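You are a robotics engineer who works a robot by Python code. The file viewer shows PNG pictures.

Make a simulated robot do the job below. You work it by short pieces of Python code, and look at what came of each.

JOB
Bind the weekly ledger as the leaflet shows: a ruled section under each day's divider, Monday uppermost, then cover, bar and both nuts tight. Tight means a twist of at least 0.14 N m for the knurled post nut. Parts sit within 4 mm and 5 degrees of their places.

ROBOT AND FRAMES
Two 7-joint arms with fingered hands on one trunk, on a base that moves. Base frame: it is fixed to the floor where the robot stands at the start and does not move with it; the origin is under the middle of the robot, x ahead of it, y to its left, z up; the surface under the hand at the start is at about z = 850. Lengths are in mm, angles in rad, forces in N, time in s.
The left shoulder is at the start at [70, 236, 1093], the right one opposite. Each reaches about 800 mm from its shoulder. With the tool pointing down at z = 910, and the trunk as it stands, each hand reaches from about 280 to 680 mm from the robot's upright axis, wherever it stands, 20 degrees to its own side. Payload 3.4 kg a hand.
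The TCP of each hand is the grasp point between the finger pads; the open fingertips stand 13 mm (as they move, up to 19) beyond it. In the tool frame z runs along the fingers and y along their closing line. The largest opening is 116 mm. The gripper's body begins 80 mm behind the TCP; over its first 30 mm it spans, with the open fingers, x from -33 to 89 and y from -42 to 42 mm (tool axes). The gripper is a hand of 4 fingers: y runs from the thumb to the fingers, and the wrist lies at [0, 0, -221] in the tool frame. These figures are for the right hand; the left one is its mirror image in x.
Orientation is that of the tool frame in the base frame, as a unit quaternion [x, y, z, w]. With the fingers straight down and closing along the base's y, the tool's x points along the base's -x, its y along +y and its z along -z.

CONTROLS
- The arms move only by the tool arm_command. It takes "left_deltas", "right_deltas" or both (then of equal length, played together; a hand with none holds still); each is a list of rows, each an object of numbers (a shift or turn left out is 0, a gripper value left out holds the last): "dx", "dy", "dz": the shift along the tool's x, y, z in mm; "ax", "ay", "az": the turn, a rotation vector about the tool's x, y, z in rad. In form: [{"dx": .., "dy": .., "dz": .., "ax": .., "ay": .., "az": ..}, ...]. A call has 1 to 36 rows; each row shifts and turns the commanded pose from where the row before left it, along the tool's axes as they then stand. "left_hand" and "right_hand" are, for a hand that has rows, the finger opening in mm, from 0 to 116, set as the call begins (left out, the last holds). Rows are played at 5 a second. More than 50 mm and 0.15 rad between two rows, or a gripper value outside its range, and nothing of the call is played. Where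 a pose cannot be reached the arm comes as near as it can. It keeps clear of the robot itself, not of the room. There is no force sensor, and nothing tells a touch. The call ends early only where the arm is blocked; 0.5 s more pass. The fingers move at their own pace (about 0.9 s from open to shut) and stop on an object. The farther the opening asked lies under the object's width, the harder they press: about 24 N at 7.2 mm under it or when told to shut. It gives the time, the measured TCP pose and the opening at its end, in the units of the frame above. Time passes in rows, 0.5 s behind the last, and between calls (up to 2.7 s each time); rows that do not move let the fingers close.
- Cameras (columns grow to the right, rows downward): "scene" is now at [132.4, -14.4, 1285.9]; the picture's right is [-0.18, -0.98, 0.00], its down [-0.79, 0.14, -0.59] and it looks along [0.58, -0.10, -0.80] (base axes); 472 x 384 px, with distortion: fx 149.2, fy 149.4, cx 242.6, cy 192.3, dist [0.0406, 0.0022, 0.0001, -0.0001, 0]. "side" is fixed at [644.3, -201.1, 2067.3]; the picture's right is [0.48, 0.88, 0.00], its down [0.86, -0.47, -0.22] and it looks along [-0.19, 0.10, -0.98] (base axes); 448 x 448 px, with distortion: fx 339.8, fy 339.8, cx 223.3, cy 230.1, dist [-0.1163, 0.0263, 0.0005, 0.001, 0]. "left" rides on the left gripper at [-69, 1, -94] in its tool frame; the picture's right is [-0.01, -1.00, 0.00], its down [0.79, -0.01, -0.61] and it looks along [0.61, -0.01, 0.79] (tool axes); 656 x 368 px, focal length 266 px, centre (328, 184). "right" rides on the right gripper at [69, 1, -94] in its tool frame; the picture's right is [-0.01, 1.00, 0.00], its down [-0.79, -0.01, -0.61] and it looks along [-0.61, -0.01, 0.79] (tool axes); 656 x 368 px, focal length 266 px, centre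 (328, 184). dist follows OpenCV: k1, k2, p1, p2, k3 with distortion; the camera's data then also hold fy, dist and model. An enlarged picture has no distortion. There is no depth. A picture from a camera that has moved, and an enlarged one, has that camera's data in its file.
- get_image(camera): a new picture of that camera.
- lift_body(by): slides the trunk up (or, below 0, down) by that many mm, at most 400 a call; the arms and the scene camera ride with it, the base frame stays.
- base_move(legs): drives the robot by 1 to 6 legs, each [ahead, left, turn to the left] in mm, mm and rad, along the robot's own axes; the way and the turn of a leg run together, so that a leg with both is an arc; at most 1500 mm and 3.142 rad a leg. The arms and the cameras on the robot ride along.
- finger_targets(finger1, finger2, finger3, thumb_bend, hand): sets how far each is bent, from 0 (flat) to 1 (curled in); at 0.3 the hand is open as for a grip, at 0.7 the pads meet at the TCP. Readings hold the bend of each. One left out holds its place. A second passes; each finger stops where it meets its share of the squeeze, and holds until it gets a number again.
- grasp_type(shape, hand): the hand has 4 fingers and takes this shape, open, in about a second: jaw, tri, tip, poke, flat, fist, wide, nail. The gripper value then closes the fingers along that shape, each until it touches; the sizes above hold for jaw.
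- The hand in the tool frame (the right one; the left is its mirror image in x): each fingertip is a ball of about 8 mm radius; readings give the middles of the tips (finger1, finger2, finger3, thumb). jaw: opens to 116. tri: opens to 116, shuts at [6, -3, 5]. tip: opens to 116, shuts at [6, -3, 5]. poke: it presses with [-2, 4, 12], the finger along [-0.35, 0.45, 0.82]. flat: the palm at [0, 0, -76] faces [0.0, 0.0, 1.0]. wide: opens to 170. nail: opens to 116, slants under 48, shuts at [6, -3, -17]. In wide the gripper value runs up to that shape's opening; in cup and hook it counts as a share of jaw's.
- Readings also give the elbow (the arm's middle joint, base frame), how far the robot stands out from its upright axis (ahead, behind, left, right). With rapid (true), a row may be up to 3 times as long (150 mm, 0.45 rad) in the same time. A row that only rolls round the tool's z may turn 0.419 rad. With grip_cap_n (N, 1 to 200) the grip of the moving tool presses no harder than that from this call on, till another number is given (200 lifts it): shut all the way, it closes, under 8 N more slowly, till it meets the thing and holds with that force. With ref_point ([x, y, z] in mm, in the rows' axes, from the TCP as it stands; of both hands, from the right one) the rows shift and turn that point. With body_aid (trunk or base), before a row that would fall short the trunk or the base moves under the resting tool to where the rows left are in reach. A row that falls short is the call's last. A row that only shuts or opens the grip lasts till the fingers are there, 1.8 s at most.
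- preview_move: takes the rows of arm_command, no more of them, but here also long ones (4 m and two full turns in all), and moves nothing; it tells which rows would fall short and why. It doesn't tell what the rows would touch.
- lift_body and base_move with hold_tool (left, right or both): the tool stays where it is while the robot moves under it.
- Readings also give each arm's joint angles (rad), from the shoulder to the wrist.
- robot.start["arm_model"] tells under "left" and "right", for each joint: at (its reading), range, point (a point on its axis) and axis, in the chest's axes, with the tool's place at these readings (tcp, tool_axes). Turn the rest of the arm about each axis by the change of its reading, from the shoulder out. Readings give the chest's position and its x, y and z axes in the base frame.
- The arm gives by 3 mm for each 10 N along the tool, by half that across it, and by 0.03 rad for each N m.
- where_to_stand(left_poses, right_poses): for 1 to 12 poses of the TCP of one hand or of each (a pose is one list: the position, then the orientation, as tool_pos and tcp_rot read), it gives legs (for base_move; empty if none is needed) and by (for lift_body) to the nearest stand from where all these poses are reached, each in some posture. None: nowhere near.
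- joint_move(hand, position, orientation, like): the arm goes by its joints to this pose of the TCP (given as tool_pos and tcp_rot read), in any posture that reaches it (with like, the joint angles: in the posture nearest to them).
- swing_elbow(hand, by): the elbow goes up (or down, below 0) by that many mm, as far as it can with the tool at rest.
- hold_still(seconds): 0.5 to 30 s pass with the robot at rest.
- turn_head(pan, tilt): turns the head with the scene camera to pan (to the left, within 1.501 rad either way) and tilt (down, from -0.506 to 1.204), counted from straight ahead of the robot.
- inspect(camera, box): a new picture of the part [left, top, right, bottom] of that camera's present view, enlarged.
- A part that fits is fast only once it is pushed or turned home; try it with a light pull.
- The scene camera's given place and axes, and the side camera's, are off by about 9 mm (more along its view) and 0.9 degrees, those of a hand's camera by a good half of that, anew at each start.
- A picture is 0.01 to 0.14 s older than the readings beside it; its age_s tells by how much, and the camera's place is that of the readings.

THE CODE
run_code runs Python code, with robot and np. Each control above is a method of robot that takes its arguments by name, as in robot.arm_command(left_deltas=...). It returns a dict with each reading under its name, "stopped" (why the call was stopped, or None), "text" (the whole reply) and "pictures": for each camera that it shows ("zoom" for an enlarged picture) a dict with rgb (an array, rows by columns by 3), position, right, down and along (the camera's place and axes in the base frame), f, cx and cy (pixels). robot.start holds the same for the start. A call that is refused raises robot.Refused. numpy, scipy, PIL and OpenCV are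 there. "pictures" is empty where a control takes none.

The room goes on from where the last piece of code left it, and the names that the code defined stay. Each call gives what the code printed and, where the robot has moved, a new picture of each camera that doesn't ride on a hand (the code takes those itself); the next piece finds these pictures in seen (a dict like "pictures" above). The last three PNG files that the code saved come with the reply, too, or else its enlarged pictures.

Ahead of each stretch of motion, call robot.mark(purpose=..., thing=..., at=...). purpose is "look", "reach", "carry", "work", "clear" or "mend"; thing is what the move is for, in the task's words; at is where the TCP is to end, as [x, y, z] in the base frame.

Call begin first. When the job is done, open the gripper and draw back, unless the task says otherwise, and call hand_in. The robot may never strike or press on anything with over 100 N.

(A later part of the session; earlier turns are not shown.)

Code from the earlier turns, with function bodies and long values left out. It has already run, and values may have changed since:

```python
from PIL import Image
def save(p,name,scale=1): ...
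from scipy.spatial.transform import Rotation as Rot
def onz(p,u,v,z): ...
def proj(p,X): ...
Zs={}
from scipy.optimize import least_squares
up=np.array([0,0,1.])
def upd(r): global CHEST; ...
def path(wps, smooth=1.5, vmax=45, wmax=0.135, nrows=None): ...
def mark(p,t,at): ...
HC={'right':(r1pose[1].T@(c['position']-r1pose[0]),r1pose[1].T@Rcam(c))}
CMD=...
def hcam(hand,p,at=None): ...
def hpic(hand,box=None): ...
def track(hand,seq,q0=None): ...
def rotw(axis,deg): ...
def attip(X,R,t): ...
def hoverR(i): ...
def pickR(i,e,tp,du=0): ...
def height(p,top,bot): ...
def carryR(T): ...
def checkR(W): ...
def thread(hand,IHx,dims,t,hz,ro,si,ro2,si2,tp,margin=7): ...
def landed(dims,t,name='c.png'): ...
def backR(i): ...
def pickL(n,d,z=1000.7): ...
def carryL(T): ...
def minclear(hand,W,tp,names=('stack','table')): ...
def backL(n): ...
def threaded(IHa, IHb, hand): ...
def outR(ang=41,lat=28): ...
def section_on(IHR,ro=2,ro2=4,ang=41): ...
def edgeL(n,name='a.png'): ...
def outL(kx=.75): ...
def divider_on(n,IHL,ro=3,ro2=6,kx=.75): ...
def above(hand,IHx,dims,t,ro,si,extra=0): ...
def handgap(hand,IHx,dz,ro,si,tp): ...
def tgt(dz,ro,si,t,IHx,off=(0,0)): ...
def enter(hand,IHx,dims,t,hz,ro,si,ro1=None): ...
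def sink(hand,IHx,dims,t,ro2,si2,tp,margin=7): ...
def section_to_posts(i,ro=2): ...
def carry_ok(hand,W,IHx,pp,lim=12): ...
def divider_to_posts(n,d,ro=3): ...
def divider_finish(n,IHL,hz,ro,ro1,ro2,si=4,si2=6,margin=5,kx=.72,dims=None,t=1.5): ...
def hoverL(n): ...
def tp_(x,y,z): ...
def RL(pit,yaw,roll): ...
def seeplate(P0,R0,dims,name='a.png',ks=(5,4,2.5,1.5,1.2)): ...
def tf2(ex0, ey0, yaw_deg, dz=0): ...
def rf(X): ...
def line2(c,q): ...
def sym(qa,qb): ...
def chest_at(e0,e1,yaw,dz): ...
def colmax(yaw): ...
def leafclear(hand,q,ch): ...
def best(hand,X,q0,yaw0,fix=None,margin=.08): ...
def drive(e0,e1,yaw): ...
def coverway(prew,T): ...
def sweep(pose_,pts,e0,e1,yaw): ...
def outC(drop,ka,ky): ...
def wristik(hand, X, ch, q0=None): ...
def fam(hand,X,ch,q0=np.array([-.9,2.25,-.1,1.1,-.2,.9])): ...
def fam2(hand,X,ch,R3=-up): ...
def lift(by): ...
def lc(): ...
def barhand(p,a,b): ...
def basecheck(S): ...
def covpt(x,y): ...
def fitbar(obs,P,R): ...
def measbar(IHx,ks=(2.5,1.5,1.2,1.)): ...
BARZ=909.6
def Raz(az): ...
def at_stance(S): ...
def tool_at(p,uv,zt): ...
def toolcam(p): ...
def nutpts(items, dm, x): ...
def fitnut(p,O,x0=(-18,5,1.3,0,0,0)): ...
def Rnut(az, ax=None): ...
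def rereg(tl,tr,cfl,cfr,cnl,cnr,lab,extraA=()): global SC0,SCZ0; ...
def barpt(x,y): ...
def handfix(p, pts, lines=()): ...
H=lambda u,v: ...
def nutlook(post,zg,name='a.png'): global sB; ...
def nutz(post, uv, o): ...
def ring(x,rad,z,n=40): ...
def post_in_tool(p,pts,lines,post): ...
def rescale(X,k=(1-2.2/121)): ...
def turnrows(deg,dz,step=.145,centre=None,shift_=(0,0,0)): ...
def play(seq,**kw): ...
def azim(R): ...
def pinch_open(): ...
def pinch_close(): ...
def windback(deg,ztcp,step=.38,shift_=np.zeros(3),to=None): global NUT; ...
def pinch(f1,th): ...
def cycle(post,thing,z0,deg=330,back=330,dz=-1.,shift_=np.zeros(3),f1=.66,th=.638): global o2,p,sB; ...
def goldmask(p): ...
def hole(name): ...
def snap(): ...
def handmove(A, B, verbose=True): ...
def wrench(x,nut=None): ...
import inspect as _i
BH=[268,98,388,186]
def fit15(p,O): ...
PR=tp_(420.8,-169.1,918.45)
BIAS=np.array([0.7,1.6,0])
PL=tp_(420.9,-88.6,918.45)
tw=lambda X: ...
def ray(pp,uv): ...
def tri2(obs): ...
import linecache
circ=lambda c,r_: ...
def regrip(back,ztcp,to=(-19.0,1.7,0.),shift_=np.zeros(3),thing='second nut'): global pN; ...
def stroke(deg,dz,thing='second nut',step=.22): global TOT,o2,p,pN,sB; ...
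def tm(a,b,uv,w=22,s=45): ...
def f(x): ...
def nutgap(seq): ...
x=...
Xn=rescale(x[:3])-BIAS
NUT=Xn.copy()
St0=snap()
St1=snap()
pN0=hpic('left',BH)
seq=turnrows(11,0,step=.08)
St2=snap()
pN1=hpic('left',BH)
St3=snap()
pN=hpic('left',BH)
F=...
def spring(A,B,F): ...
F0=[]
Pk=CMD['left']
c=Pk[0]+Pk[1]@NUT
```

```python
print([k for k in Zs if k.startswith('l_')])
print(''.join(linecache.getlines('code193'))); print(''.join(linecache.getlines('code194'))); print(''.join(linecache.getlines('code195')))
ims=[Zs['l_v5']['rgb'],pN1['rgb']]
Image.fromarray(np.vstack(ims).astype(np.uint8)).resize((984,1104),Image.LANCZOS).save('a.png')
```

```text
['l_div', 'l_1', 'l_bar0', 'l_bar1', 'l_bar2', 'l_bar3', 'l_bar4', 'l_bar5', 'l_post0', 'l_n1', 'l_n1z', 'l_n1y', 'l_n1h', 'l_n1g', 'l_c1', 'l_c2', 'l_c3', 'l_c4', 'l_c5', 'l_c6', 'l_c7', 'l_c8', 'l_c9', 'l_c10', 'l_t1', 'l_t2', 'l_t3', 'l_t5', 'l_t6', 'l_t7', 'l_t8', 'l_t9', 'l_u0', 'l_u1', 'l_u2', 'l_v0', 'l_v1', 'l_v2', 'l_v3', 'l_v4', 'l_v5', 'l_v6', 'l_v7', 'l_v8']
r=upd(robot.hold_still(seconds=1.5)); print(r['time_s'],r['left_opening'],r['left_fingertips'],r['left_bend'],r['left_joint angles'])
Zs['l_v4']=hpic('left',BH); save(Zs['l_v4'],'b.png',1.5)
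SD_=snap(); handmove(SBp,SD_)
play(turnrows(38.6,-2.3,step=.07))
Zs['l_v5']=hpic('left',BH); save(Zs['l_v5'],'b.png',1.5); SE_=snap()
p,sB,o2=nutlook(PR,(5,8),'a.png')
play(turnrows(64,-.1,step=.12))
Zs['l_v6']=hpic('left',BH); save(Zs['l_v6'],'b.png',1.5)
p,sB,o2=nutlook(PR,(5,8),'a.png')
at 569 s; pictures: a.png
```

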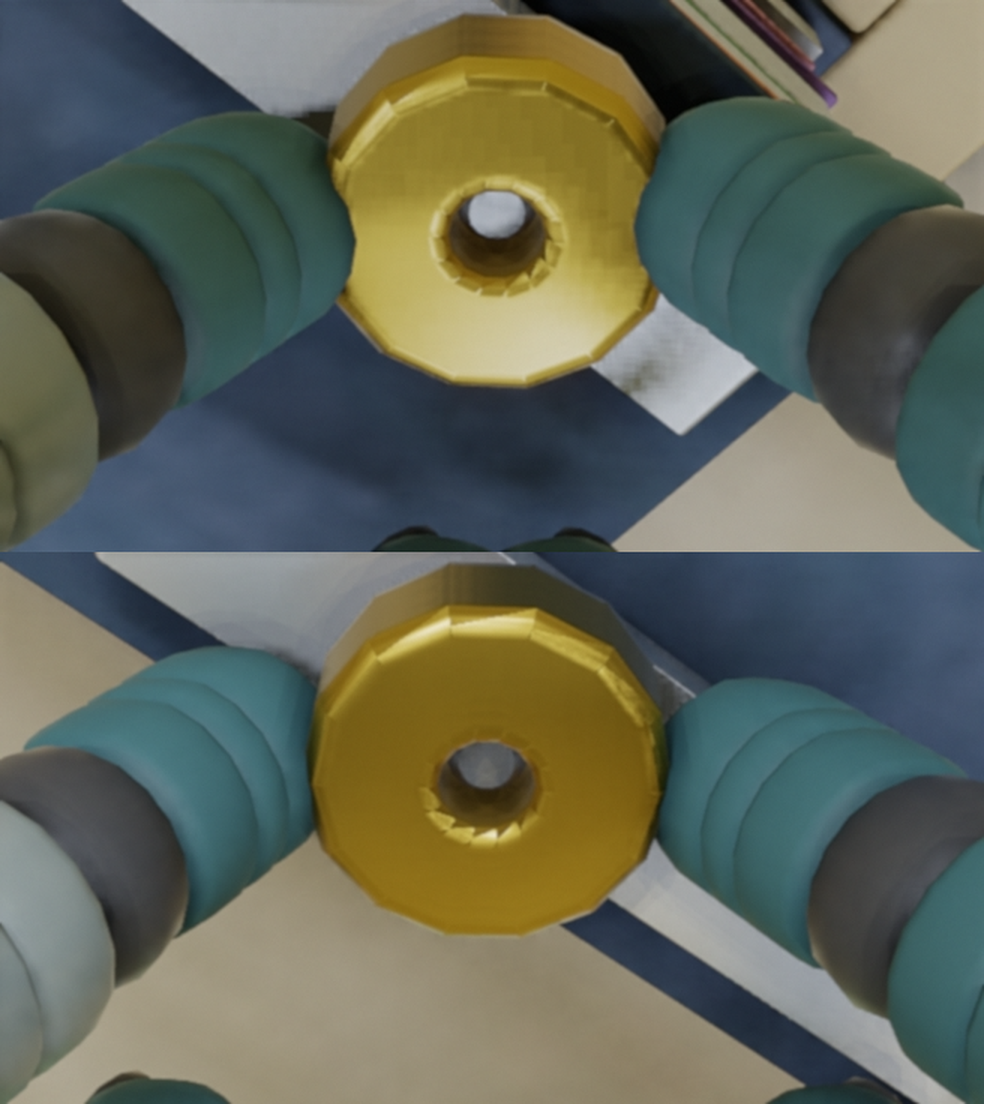

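```python
ks=['l_v0','l_v1','l_v2','l_v3','l_v4','l_v5','l_v6','l_v7']
print([Zs[k]['rgb'].shape for k in ks],[round(Zs[k]['f']) for k in ks])
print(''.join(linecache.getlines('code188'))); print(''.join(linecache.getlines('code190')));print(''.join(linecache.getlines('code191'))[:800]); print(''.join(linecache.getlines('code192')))
Image.fromarray(np.vstack([np.hstack([Zs[a]['rgb'][:368],Zs[b]['rgb'][:368]]) for a,b in zip(ks[::2],ks[1::2])]).astype(np.uint8)).save('a.png')
print([round(azim(np.stack([Zs[k]['right'],Zs[k]['down'],Zs[k]['along']],1)@HC['left'][1].T),1) for k in ks])
```

```text
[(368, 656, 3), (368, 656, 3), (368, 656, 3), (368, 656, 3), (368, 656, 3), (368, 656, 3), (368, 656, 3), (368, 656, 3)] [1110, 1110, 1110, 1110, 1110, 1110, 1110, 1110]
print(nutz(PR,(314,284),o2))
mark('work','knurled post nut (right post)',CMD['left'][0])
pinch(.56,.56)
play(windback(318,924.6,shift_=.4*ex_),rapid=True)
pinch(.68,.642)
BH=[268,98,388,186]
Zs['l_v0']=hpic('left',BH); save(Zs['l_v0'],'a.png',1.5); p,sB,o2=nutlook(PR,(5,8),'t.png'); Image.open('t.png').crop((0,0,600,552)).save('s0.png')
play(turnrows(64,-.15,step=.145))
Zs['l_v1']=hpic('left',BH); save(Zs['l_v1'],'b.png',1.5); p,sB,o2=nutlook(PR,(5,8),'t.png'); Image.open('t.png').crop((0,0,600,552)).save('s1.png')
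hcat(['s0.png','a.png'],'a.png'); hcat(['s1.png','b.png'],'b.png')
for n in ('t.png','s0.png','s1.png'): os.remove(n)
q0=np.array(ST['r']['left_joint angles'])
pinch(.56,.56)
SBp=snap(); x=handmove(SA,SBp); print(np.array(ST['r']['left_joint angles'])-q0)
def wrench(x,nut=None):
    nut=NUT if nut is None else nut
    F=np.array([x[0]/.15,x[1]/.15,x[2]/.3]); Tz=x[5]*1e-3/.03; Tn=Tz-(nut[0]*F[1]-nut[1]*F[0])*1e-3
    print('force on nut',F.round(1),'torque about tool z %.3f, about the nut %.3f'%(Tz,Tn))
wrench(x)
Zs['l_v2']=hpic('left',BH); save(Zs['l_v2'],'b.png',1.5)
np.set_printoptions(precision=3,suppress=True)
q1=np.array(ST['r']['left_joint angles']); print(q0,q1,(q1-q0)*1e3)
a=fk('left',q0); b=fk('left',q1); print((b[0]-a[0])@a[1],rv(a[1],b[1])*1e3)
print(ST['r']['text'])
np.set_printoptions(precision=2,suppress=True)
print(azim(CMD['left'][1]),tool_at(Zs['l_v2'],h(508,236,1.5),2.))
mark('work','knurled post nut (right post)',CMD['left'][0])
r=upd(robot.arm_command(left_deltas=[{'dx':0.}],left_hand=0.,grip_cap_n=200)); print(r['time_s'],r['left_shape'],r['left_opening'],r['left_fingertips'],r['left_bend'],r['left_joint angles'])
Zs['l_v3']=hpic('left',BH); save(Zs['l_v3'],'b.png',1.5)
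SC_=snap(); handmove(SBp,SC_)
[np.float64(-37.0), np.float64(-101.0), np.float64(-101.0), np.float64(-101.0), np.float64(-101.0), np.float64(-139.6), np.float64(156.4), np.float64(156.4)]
at 569 s; pictures: a.png
```

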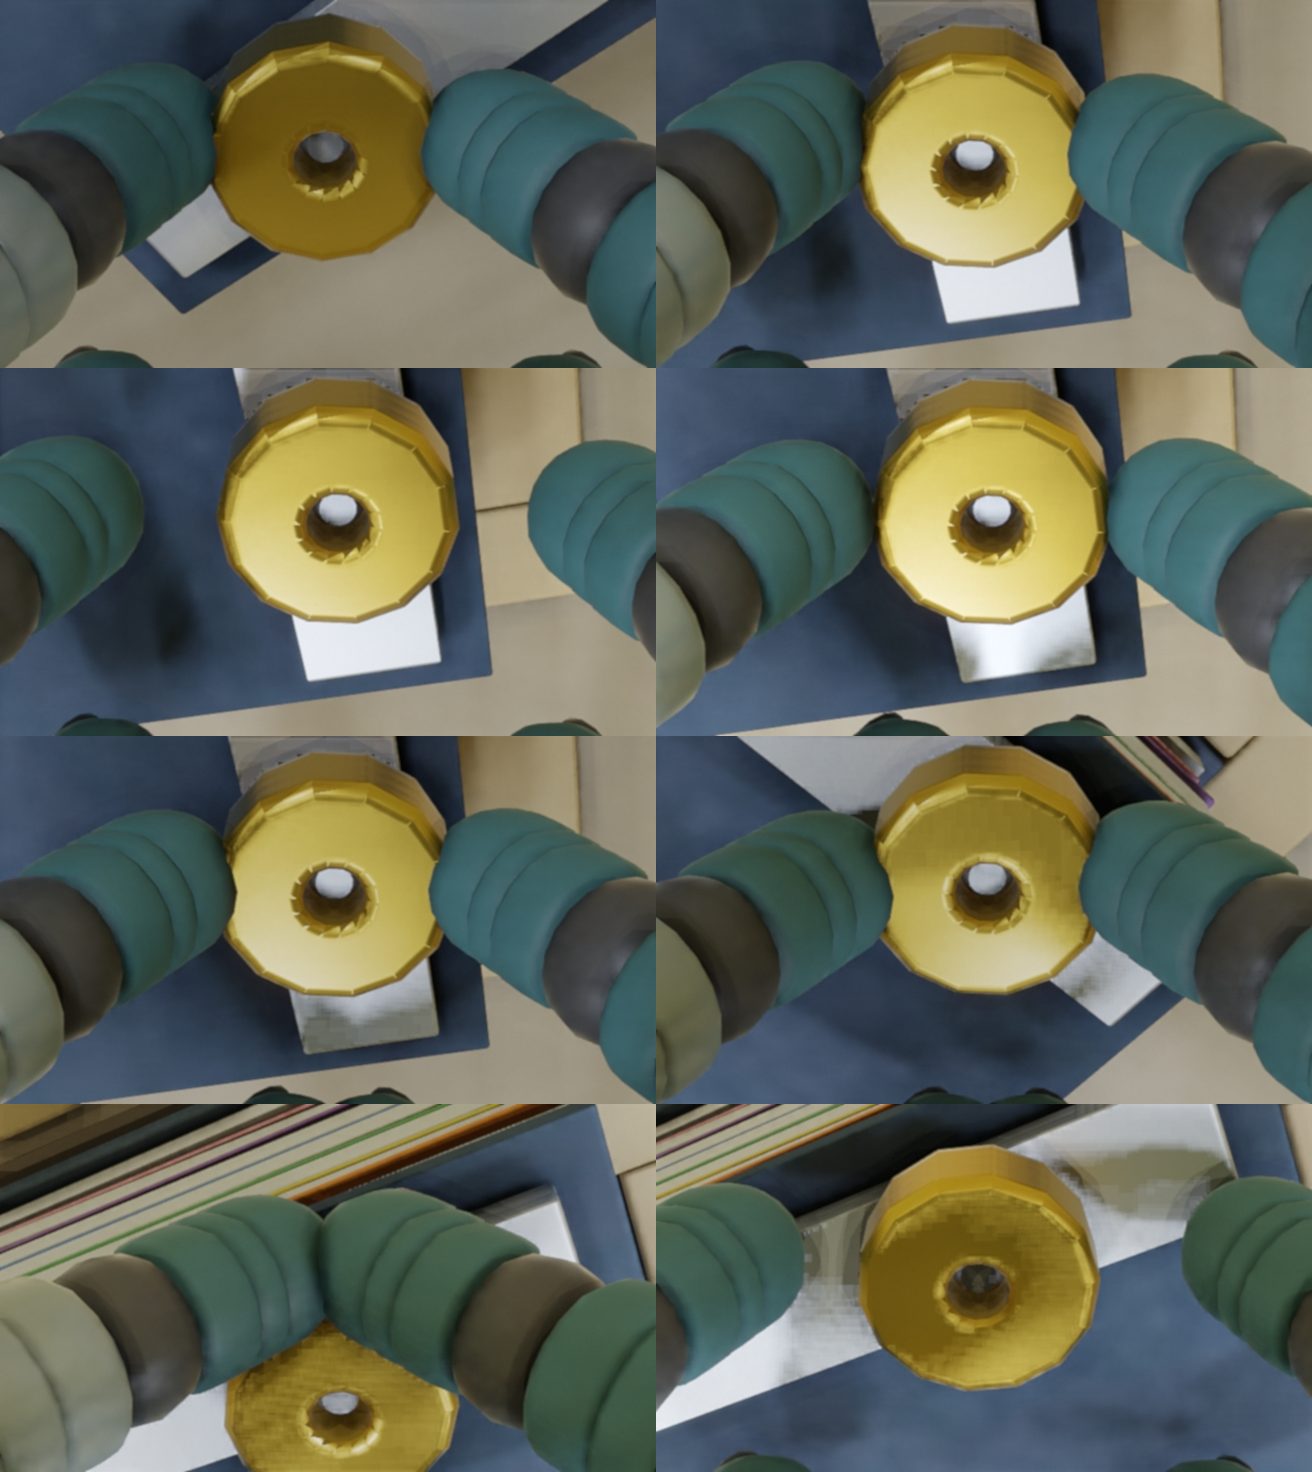

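```python
x,ax=fit15(pN,{('o',0):(433,66),('o',1):(521,69),('o',-1):(353,105),('o',2):(598,107),('b',0):(434,25),('b',1):(518,27),('b',-1):(360,60),('b',2):(593,65),('o',4):(656,248),('o',5):(635,314),('o',6):(584,367),('o',7):(511,394),('o',8):(433,392),('o',9):(362,363),('o',10):(311,308),('o',11):(288,234)})
Xn=rescale(x[:3])-BIAS; print(Xn); NUT=Xn.copy()
P,R=CMD['left']
seq=windback(25.7-np.degrees(x[5]),P[2]-(Xn[2]+.1),step=.14,to=np.array([-18.9,-.3,-.1]))
mark('work','right nut',seq[-1][0]); play(seq)
pN=hpic('left',BH); save(pN,'a.png',1.5)
```

```text
top centre [-16.15   3.15   2.78] axis tilt x,y deg [0.35 0.23] spin -11.8 rms 1.25
[-17.87   1.52   0.83]
left t=570.2 P=[ 369.5 -259.6  923.4] open=42.2 q=[-0.79  2.28  0.35  1.97 -1.27  0.9  -1.7 ] elbow=[ 447.3  -30.  1329.4] chest=[ -31.3   70.5 1217.5] err=[-1.14  2.37  4.19] [ 3.69 -2.54  0.34] mrad
[[-18.9, 27.9, 4.4], [18.6, 28.2, 4.2], [18.8, -28.0, 4.1], [-17.6, -28.8, 4.8]] [0.56, 0.56, 0.56, 0.56]
at 570 s; pictures: scene, side, a.png
```

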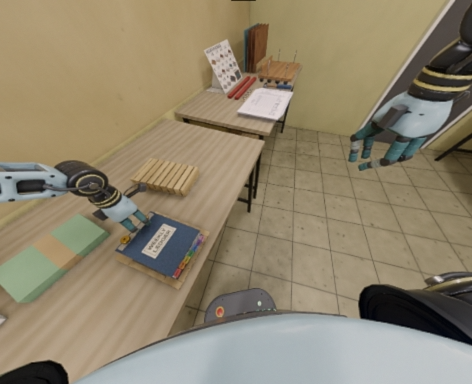

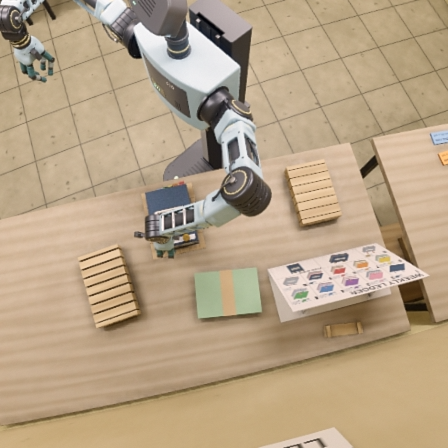

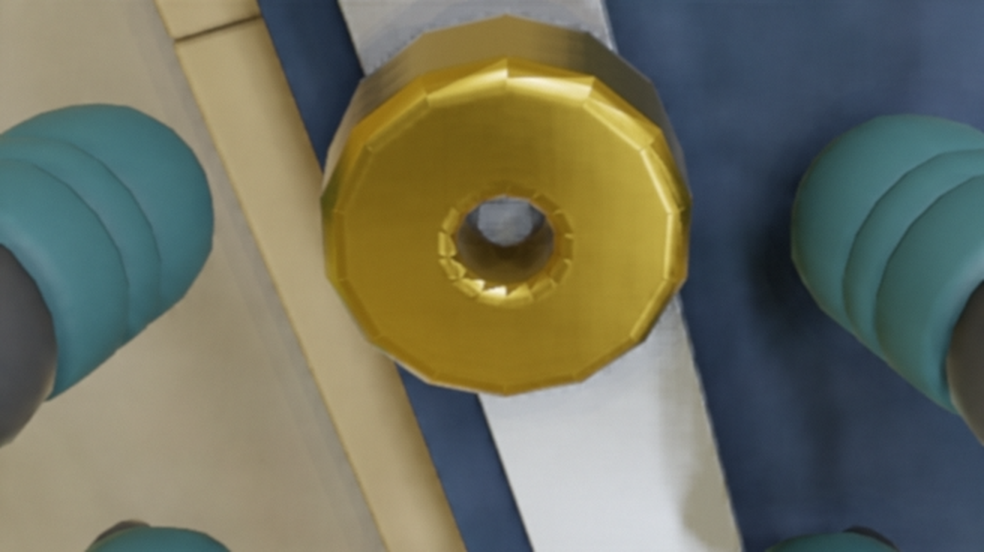

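```python
x,ax=fit15(pN,{('o',0):(506,57),('o',1):(594,77),('o',-1):(420,76),('o',2):(660,128),('o',-2):(353,127),('b',0):(505,15),('b',1):(587,34),('b',-1):(423,33),('b',2):(651,83),('b',-2):(359,81),('o',3):(692,205),('o',4):(684,279),('o',5):(647,341),('o',6):(584,382),('o',7):(507,396),('o',8):(430,381),('o',9):(367,340),('o',10):(329,276),('o',11):(321,203)})
Xn=rescale(x[:3])-BIAS; print(Xn); NUT=Xn.copy()
def shut():
    r=upd(robot.arm_command(left_deltas=[{'dx':0.}],left_hand=0.,grip_cap_n=200)); print(r['time_s'],r['left_opening'],r['left_fingertips'])
    r=upd(robot.hold_still(seconds=1.5)); print(r['time_s'],r['left_shape'],r['left_opening'],r['left_fingertips'],r['left_bend'])
assert abs(Xn[0]+18.9)<1.2 and Xn[2]<1
mark('work','right nut',CMD['left'][0]); shut()
pN0=hpic('left',BH); save(pN0,'a.png',1.5)
```

```text
top centre [-17.23   0.81   1.11] axis tilt x,y deg [ 0.31 -0.25] spin -0.4 rms 1.04
[-18.93  -0.78  -0.82]
571.0 22.6 [[-19.9, 19.1, 5.8], [18.4, 20.2, 3.9], [19.1, -20.3, 3.9], [-18.8, -20.2, 5.2]]
572.5 tri 15.8 [[-19.2, 18.1, 4.2], [19.4, 4.7, 2.8], [18.6, -4.9, 3.0], [-18.1, -18.0, 3.8]] [0.64, 0.72, 0.72, 0.62]
at 573 s; pictures: scene, side, a.png
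```

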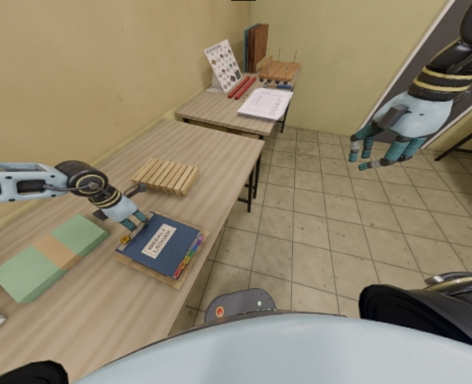

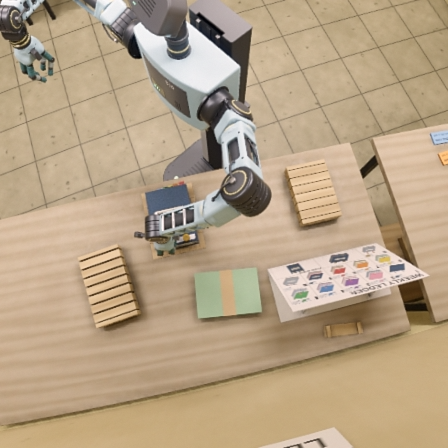

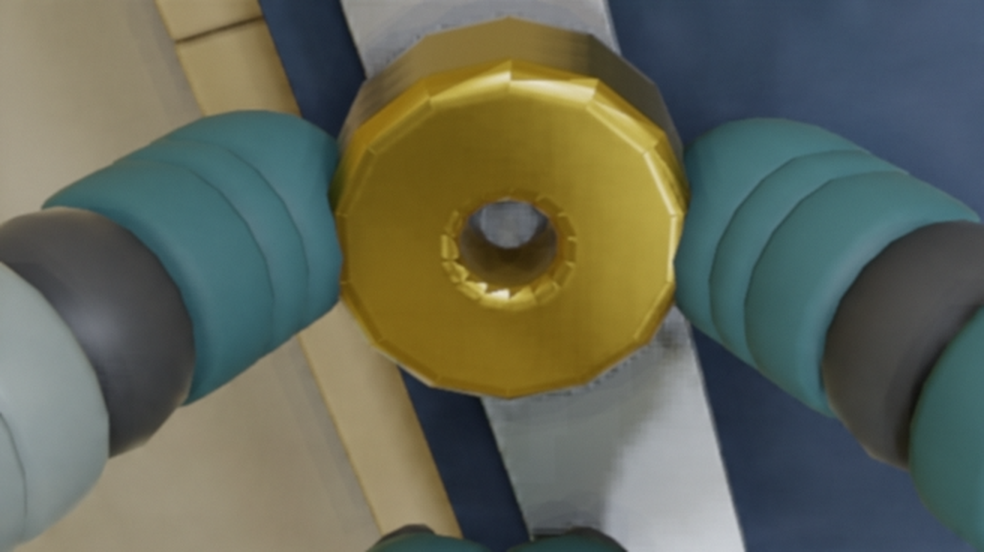

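```python
NUT=np.array([-18.8,-.8,-.8])
def twist(deg,dz=0.,thing='right nut',step=.08,shift_=(0,0,0)):
    global pN
    seq=turnrows(deg,dz,step=step,shift_=np.array(shift_,float)); mark('work',thing,seq[-1][0]); play(seq); pN=hpic('left',BH); save(pN,'a.png',1.5); print('az',azim(CMD['left'][1]))
twist(14,-.2)
```

```text
left t=574.0 P=[ 376.  -262.4  922.9] open=15.5 q=[-0.81  2.26  0.37  1.95 -1.28  0.92 -1.95] elbow=[ 449.3  -25.3 1325. ] chest=[ -30.7   71.7 1218.2] err=[1.93 2.62 3.89] [ 7.06 -1.47  4.74] mrad
[[-18.6, 15.4, 4.3], [19.4, 4.7, 2.8], [18.6, -4.9, 3.0], [-17.9, -17.5, 3.4]] [0.64, 0.72, 0.72, 0.62]
az 59.51477242558761
at 574 s; pictures: scene, side, a.png
```

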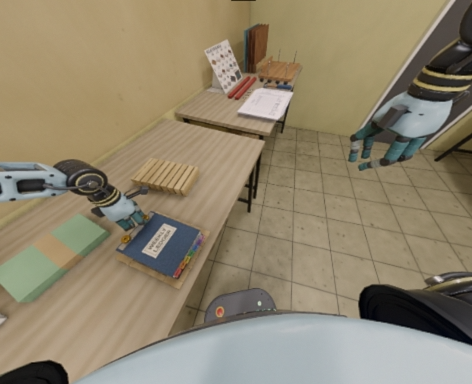

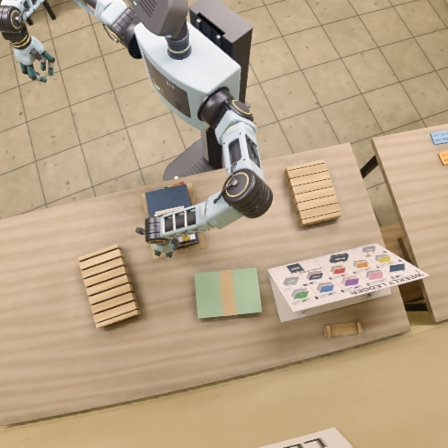

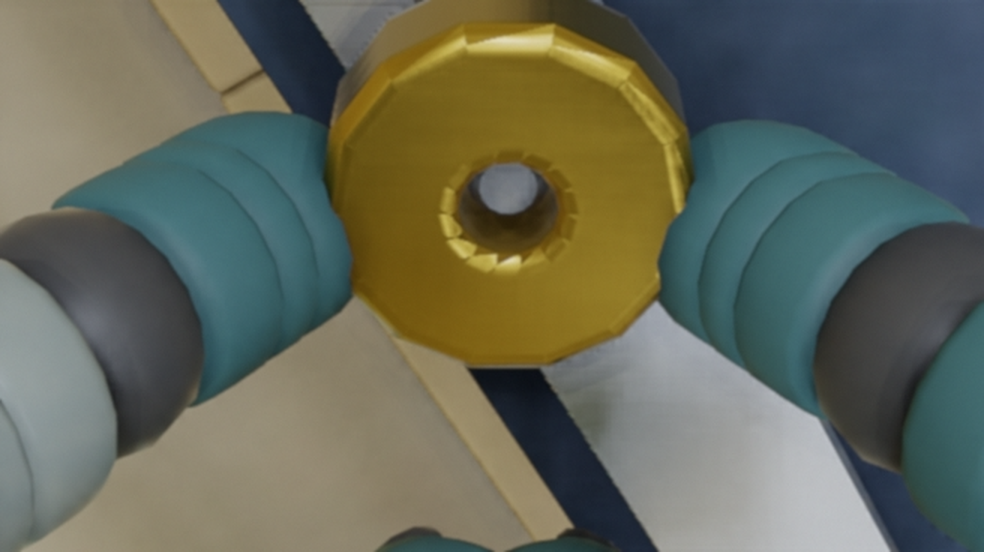

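```python
BX=[[220,20,380,110],[400,0,560,90],[480,70,640,160],[240,225,400,315],[500,250,656,338],[0,0,160,90]]
St2=snap()
mark('clear','right nut',CMD['left'][0]+[0,0,24])
r=upd(robot.finger_targets(finger1=.555,finger2=.56,finger3=.56,thumb_bend=.555,hand='left')); print(r['left_fingertips'])
St3=snap(); pN=hpic('left',BH); save(pN,'a.png',1.5)
Image.fromarray(np.vstack([np.hstack([St2[i]['rgb'][:366],St2[i+1]['rgb'][:366]]) for i in (0,2,4)]).astype(np.uint8)).save('c.png')
```

```text
[[-19.7, 29.6, 4.9], [19.1, 27.7, 3.9], [19.5, -27.7, 4.6], [-17.6, -29.9, 5.1]]
at 575 s; pictures: scene, side, a.png, c.png
```

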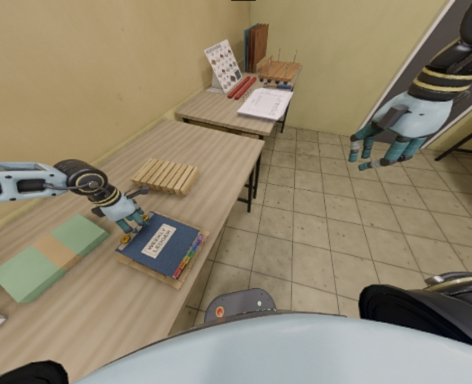

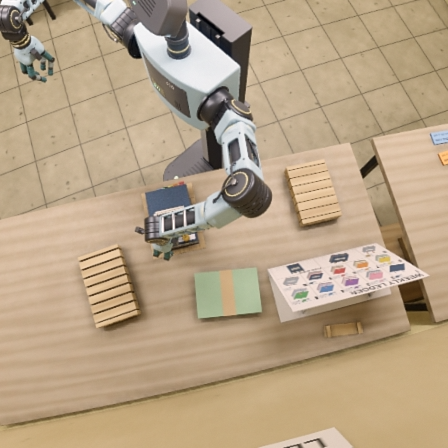

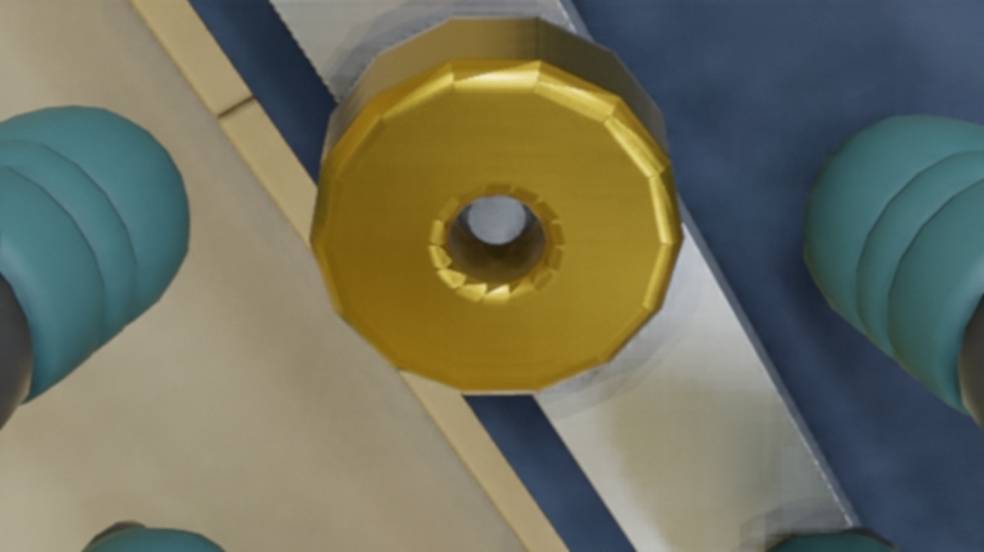

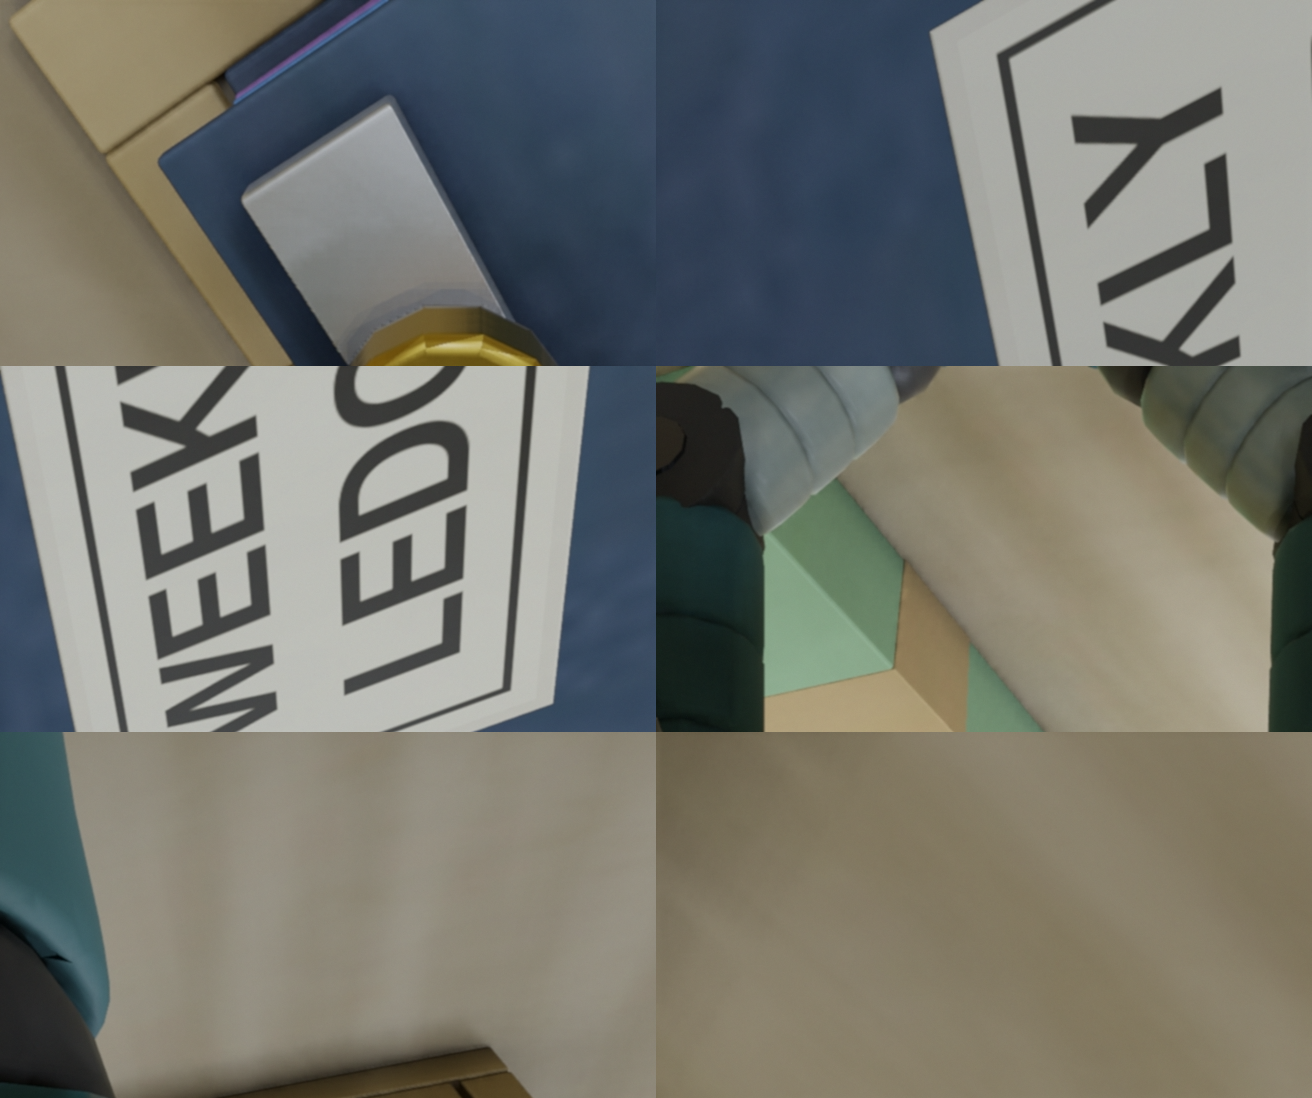

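```python
F=[(0,(12,20),854),(0,(107,153),854),(0,(160,160),903.9),(0,(244,197),BARZ),(0,(391,100),BARZ),(1,(275,33),903.9),(1,(345,55),903.9),(1,(565,92),903.9),(1,(575,242),903.9),(2,(345,325),903.9),(2,(510,322),903.9),(2,(553,335),903.9),(2,(262,160),903.9),(3,(237,300),890),(3,(250,195),850),(3,(313,280),850),(4,(490,315),850)]
sp=spring(St2,St3,F)
x,ax=fit15(pN,{('o',0):(450,62),('o',1):(540,61),('o',-1):(374,98),('o',2):(616,98),('b',0):(455,19),('b',1):(539,18),('b',-1):(379,55),('b',2):(613,53),('o',4):(682,237),('o',5):(662,307),('o',6):(613,362),('o',7):(541,392),('o',8):(462,393),('o',9):(389,363),('o',10):(335,310),('o',11):(310,238)})
Xn=rescale(x[:3])-BIAS; P,R=CMD['left']; print(Xn)
cR=P+R@Xn; cL=cR+(PL-PR)
T=attip(cL,Raz(106.4),(-18.6,-.4,-.8)); W=[(P+[0,0,25],R),(T[0]+[0,0,25],T[1]),T]
seq=path([CMD['left']]+W,vmax=25,smooth=1.2); print(min(nutgap(path([CMD['left']]+W,vmax=25,smooth=1.2,nrows=40))),len(seq),track('left',seq)[-1].round(2))
mark('reach','second nut',T[0]); play(seq)
pN=hpic('left',BH); save(pN,'a.png',1.5)
```

```text
17 [-2.58 -0.7  -0.61 -0.23 -1.7   3.33] 0.2
top centre [-17.05   1.47   1.72] axis tilt x,y deg [ 0.73 -0.96] spin -14.0 rms 0.82
[-18.76  -0.13  -0.21]
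7.9 10 [-0.45  2.14 -0.03  2.22 -1.42  0.85 -1.1 ]
left t=577.8 P=[ 383.7 -181.1  922.9] open=44.5 q=[-0.41  2.1  -0.04  2.23 -1.44  0.9  -1.11] elbow=[ 464.4   49.1 1331.2] chest=[ -31.5   71.1 1216.8] err=[1.16 0.75 4.48] [2.81 2.85 2.57] mrad
[[-19.7, 29.6, 4.9], [18.9, 28.6, 4.3], [19.5, -27.7, 4.6], [-17.6, -29.9, 5.1]] [0.55, 0.56, 0.56, 0.55]
at 578 s; pictures: scene, side, a.png
```

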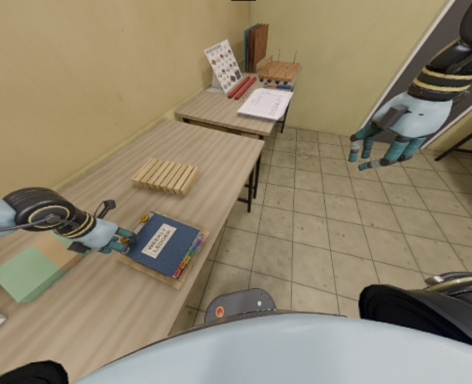

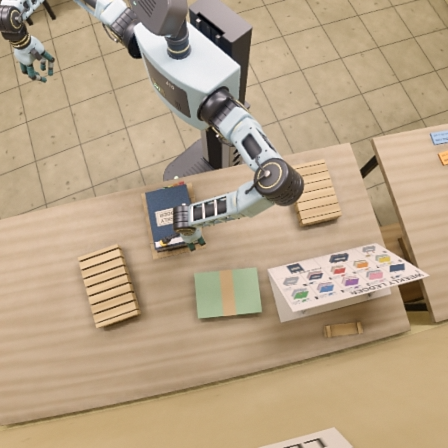

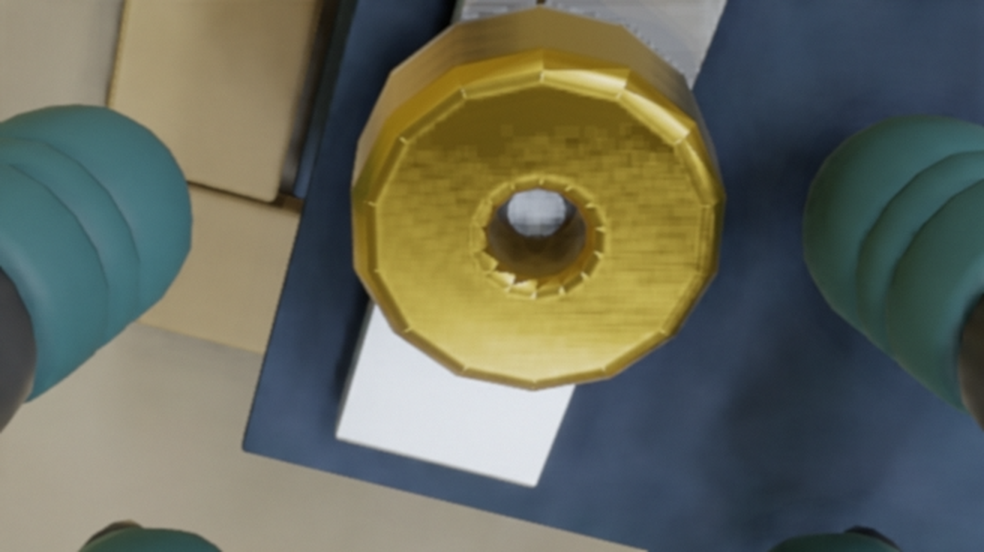

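```python
x,ax=fit15(pN,{('o',0):(543,46),('o',1):(630,70),('o',-1):(457,64),('o',-2):(389,117),('b',0):(539,8),('b',1):(621,28),('b',-1):(457,24),('b',2):(684,77),('b',-2):(391,72),('o',3):(725,197),('o',4):(716,271),('o',5):(676,333),('o',6):(612,376),('o',7):(535,391),('o',8):(458,375),('o',9):(394,333),('o',10):(358,269),('o',11):(352,195)})
Xn=rescale(x[:3])-BIAS; print(Xn); P,R=CMD['left']; to=np.array([-18.6,-.6,-.8])
play([(P+R@(Xn-to),R)]); NUT=to.copy()
pN=hpic('left',BH); save(pN,'b.png',1.5)
mark('work','second nut',CMD['left'][0]); shut()
pN0=hpic('left',BH); save(pN0,'c.png',1.5)
```

```text
top centre [-17.83  -1.49   1.13] axis tilt x,y deg [0.7 0.5] spin 0.4 rms 1.09
[-19.52  -3.04  -0.79]
left t=578.5 P=[ 380.7 -180.8  922.5] open=44.5 q=[-0.42  2.1  -0.03  2.23 -1.44  0.9  -1.09] elbow=[ 463.1   47.9 1329.6] chest=[ -31.7   71.  1216.8] err=[0.58 1.99 4.09] [2.81 2.85 2.57] mrad
[[-19.7, 29.6, 4.9], [18.9, 28.6, 4.3], [19.5, -27.7, 4.6], [-17.6, -29.9, 5.1]] [0.55, 0.56, 0.56, 0.55]
579.2 24.8 [[-18.3, 20.8, 4.6], [18.4, 21.4, 4.1], [19.5, -20.7, 4.1], [-17.8, -20.0, 5.0]]
580.7 tri 15.5 [[-19.2, 19.3, 4.4], [19.3, 7.6, 5.4], [19.4, -5.6, 4.3], [-17.9, -18.9, 3.3]] [0.63, 0.71, 0.71, 0.61]
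at 581 s; pictures: scene, side, b.png, c.png
```

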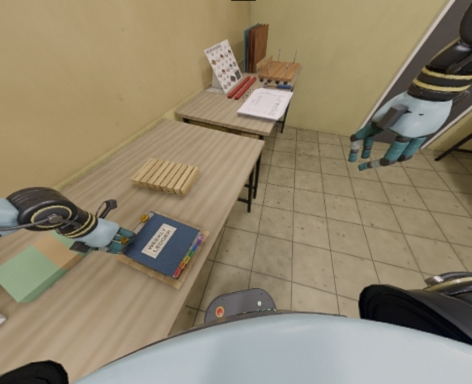

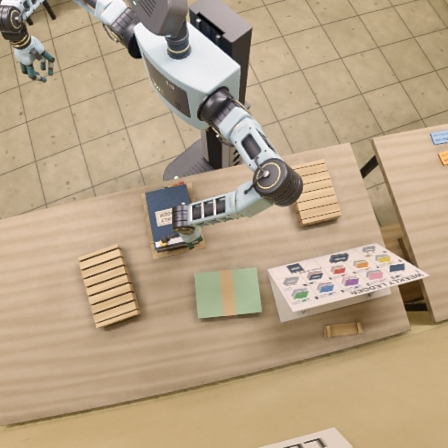

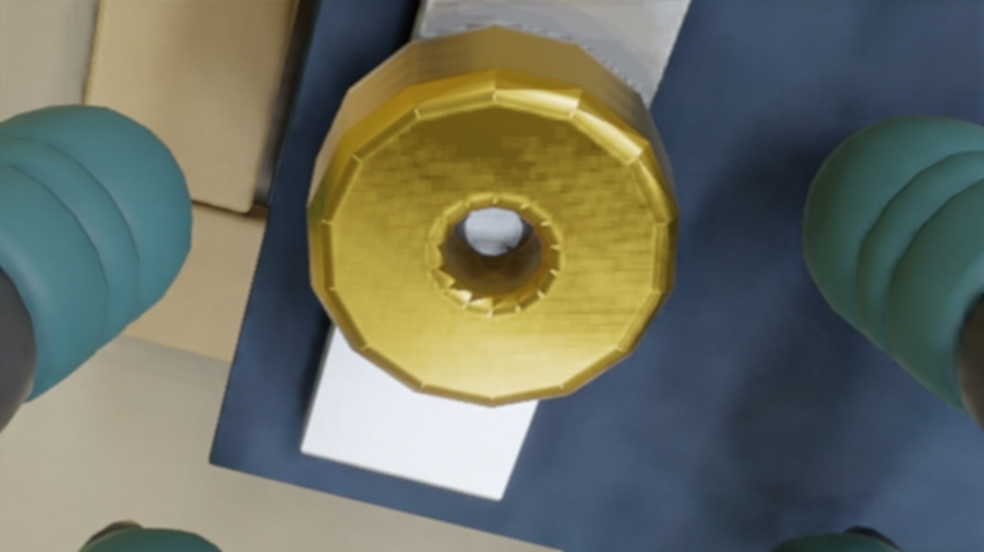

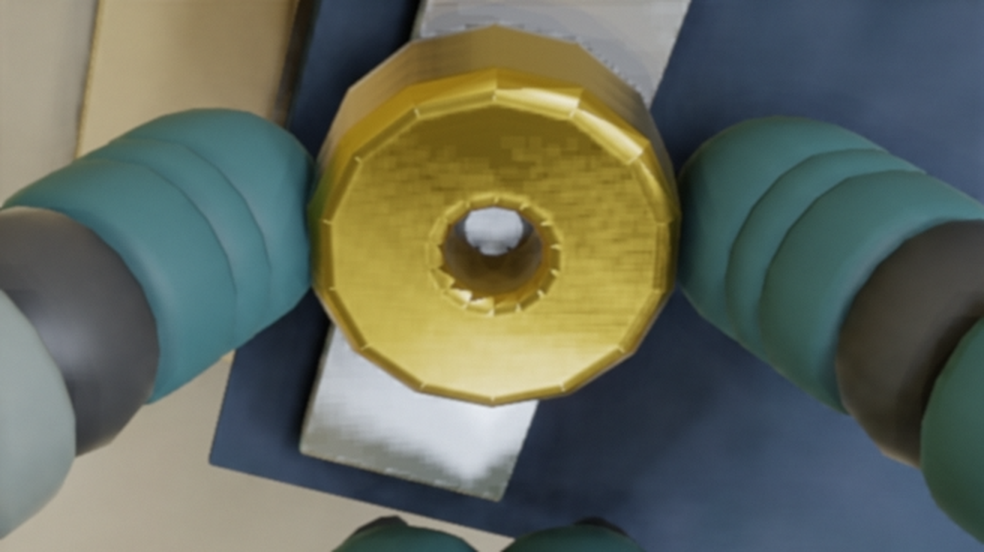

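```python
pN0=hpic('left',BH); save(pN0,'c.png',1.5)
NUT=np.array([-18.0,0.0,-.8])
twist(16,-.2,thing='second nut')
```

```text
left t=582.2 P=[ 385.7 -182.4  923.5] open=15.0 q=[-0.43  2.08 -0.02  2.21 -1.45  0.92 -1.38] elbow=[ 466.2   49.5 1330.4] chest=[ -31.6   72.6 1218.8] err=[0.61 1.03 5.29] [ 3.18  2.43 13.88] mrad
[[-18.5, 17.9, 4.0], [19.6, 5.0, 4.5], [18.9, -4.8, 4.5], [-19.0, -17.3, 3.1]] [0.64, 0.71, 0.72, 0.62]
az 90.40000000000002
at 582 s; pictures: scene, side, c.png, a.png
```

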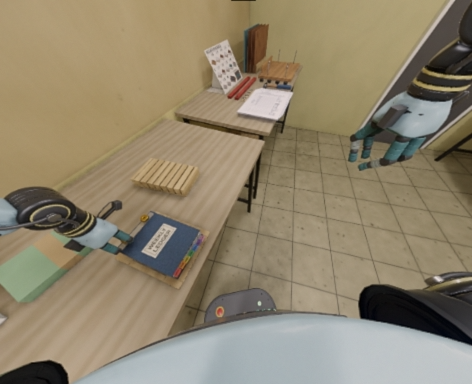

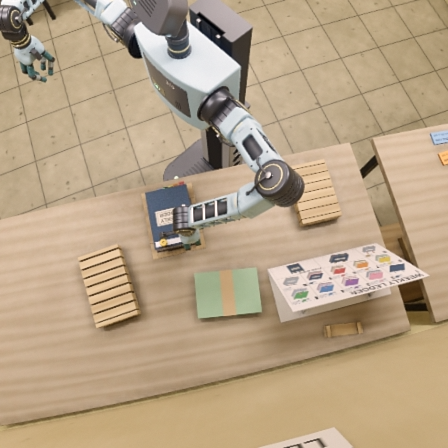

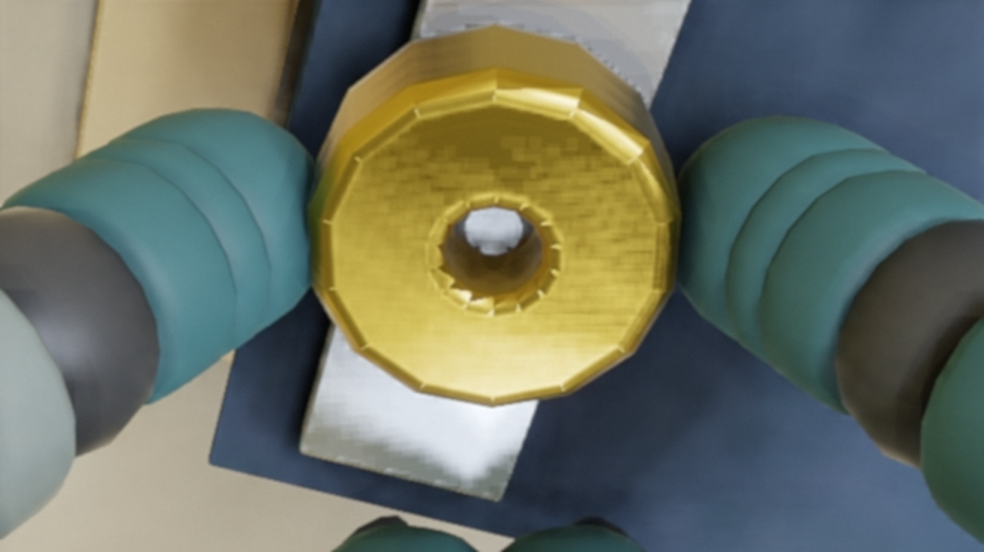

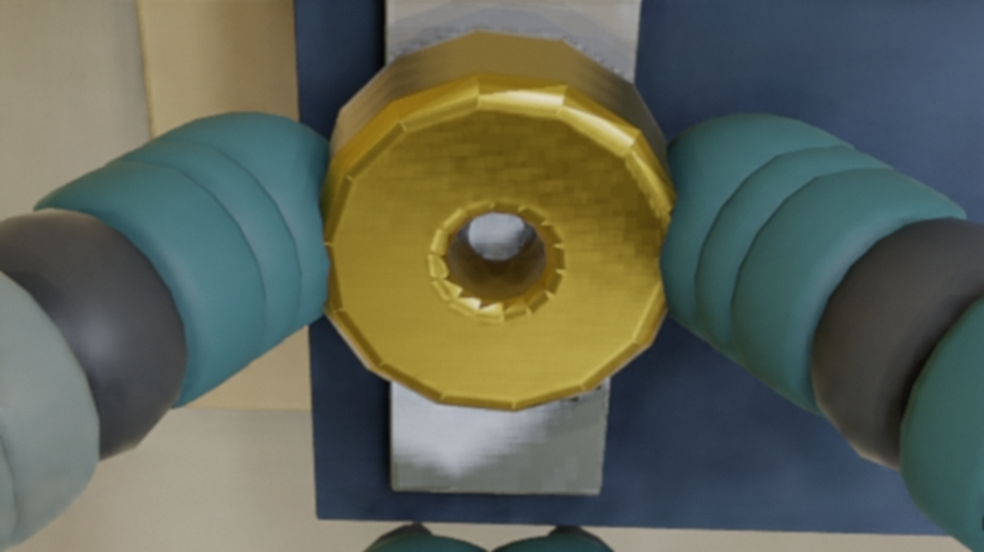

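```python
x,ax=fit15(pN,{('o',0):(477,74),('o',1):(568,86),('o',-1):(394,101),('b',0):(479,31),('b',1):(565,42),('b',-1):(400,58),('b',2):(636,86),('b',-2):(341,114),('o',5):(649,345),('o',6):(590,391),('o',7):(515,411),('o',8):(437,402),('o',9):(370,366)})
print(rescale(x[:3])-BIAS)
twist(17,-.1,thing='second nut')
```

```text
top centre [-16.33   1.44   0.49] axis tilt x,y deg [ 0.83 -0.48] spin -5.9 rms 1.13
[-18.05  -0.16  -1.43]
left t=583.8 P=[ 390.2 -185.3  922.8] open=14.8 q=[-0.41  2.05 -0.02  2.2  -1.46  0.94 -1.7 ] elbow=[ 469.5   52.7 1320.8] chest=[ -32.3   69.7 1216.6] err=[0.25 0.28 4.69] [0.79 2.72 4.09] mrad
[[-19.5, 16.6, 3.9], [19.6, 5.0, 4.5], [18.9, -4.8, 4.5], [-19.0, -17.3, 3.1]] [0.64, 0.71, 0.72, 0.62]
az 73.40000000000002
at 584 s; pictures: scene, side, a.png
```

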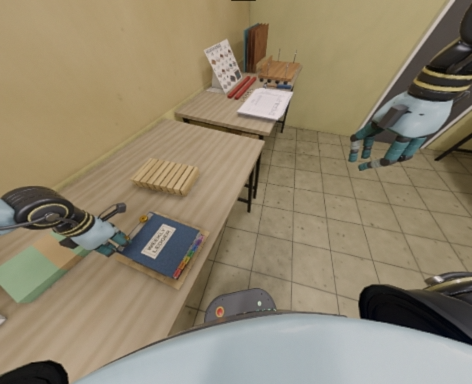

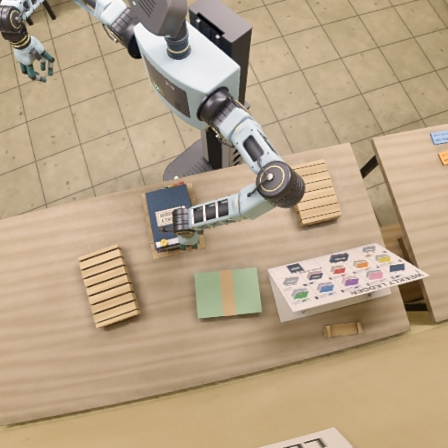

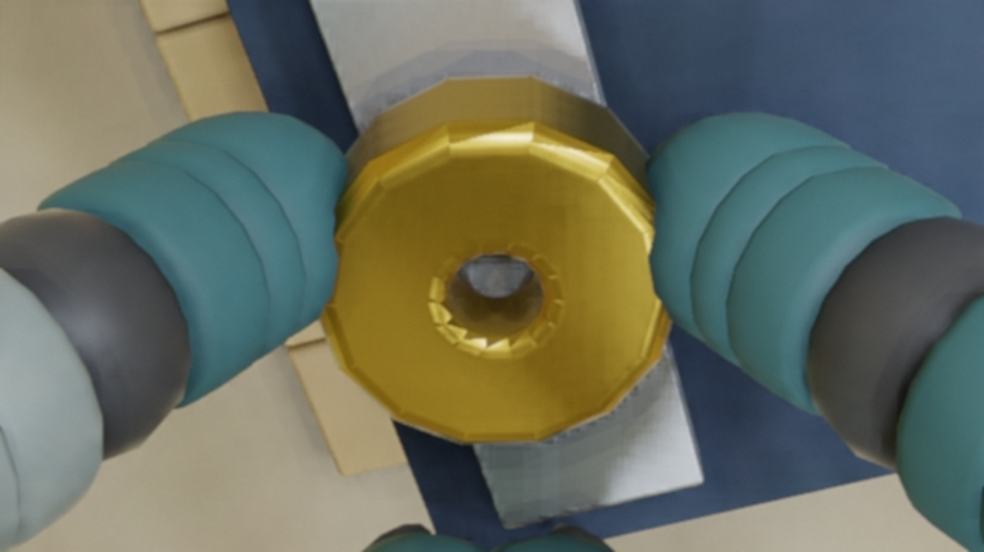

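```python
x,ax=fit15(pN,{('o',0):(443,123),('o',1):(533,121),('o',-1):(367,162),('o',2):(613,156),('b',0):(447,78),('b',1):(532,77),('b',-1):(374,115),('b',2):(606,110),('o',5):(661,356),('o',6):(613,410),('o',7):(540,441),('o',8):(462,443),('o',9):(388,415),('o',10):(337,361)})
print(rescale(x[:3])-BIAS); sp0=np.degrees(x[5])
mark('work','second nut',CMD['left'][0])
r=upd(robot.finger_targets(finger1=.57,finger2=.62,finger3=.62,thumb_bend=.57,hand='left')); print(r['left_fingertips'])
pN=hpic('left',BH); save(pN,'a.png',1.5)
```

```text
top centre [-13.35   1.6    0.29] axis tilt x,y deg [ 0.2  -0.36] spin -15.1 rms 1.34
[-15.12   0.    -1.62]
[[-18.4, 28.9, 3.6], [19.1, 19.0, 3.6], [18.7, -19.1, 3.8], [-19.4, -29.0, 4.4]]
at 585 s; pictures: scene, side, a.png
```

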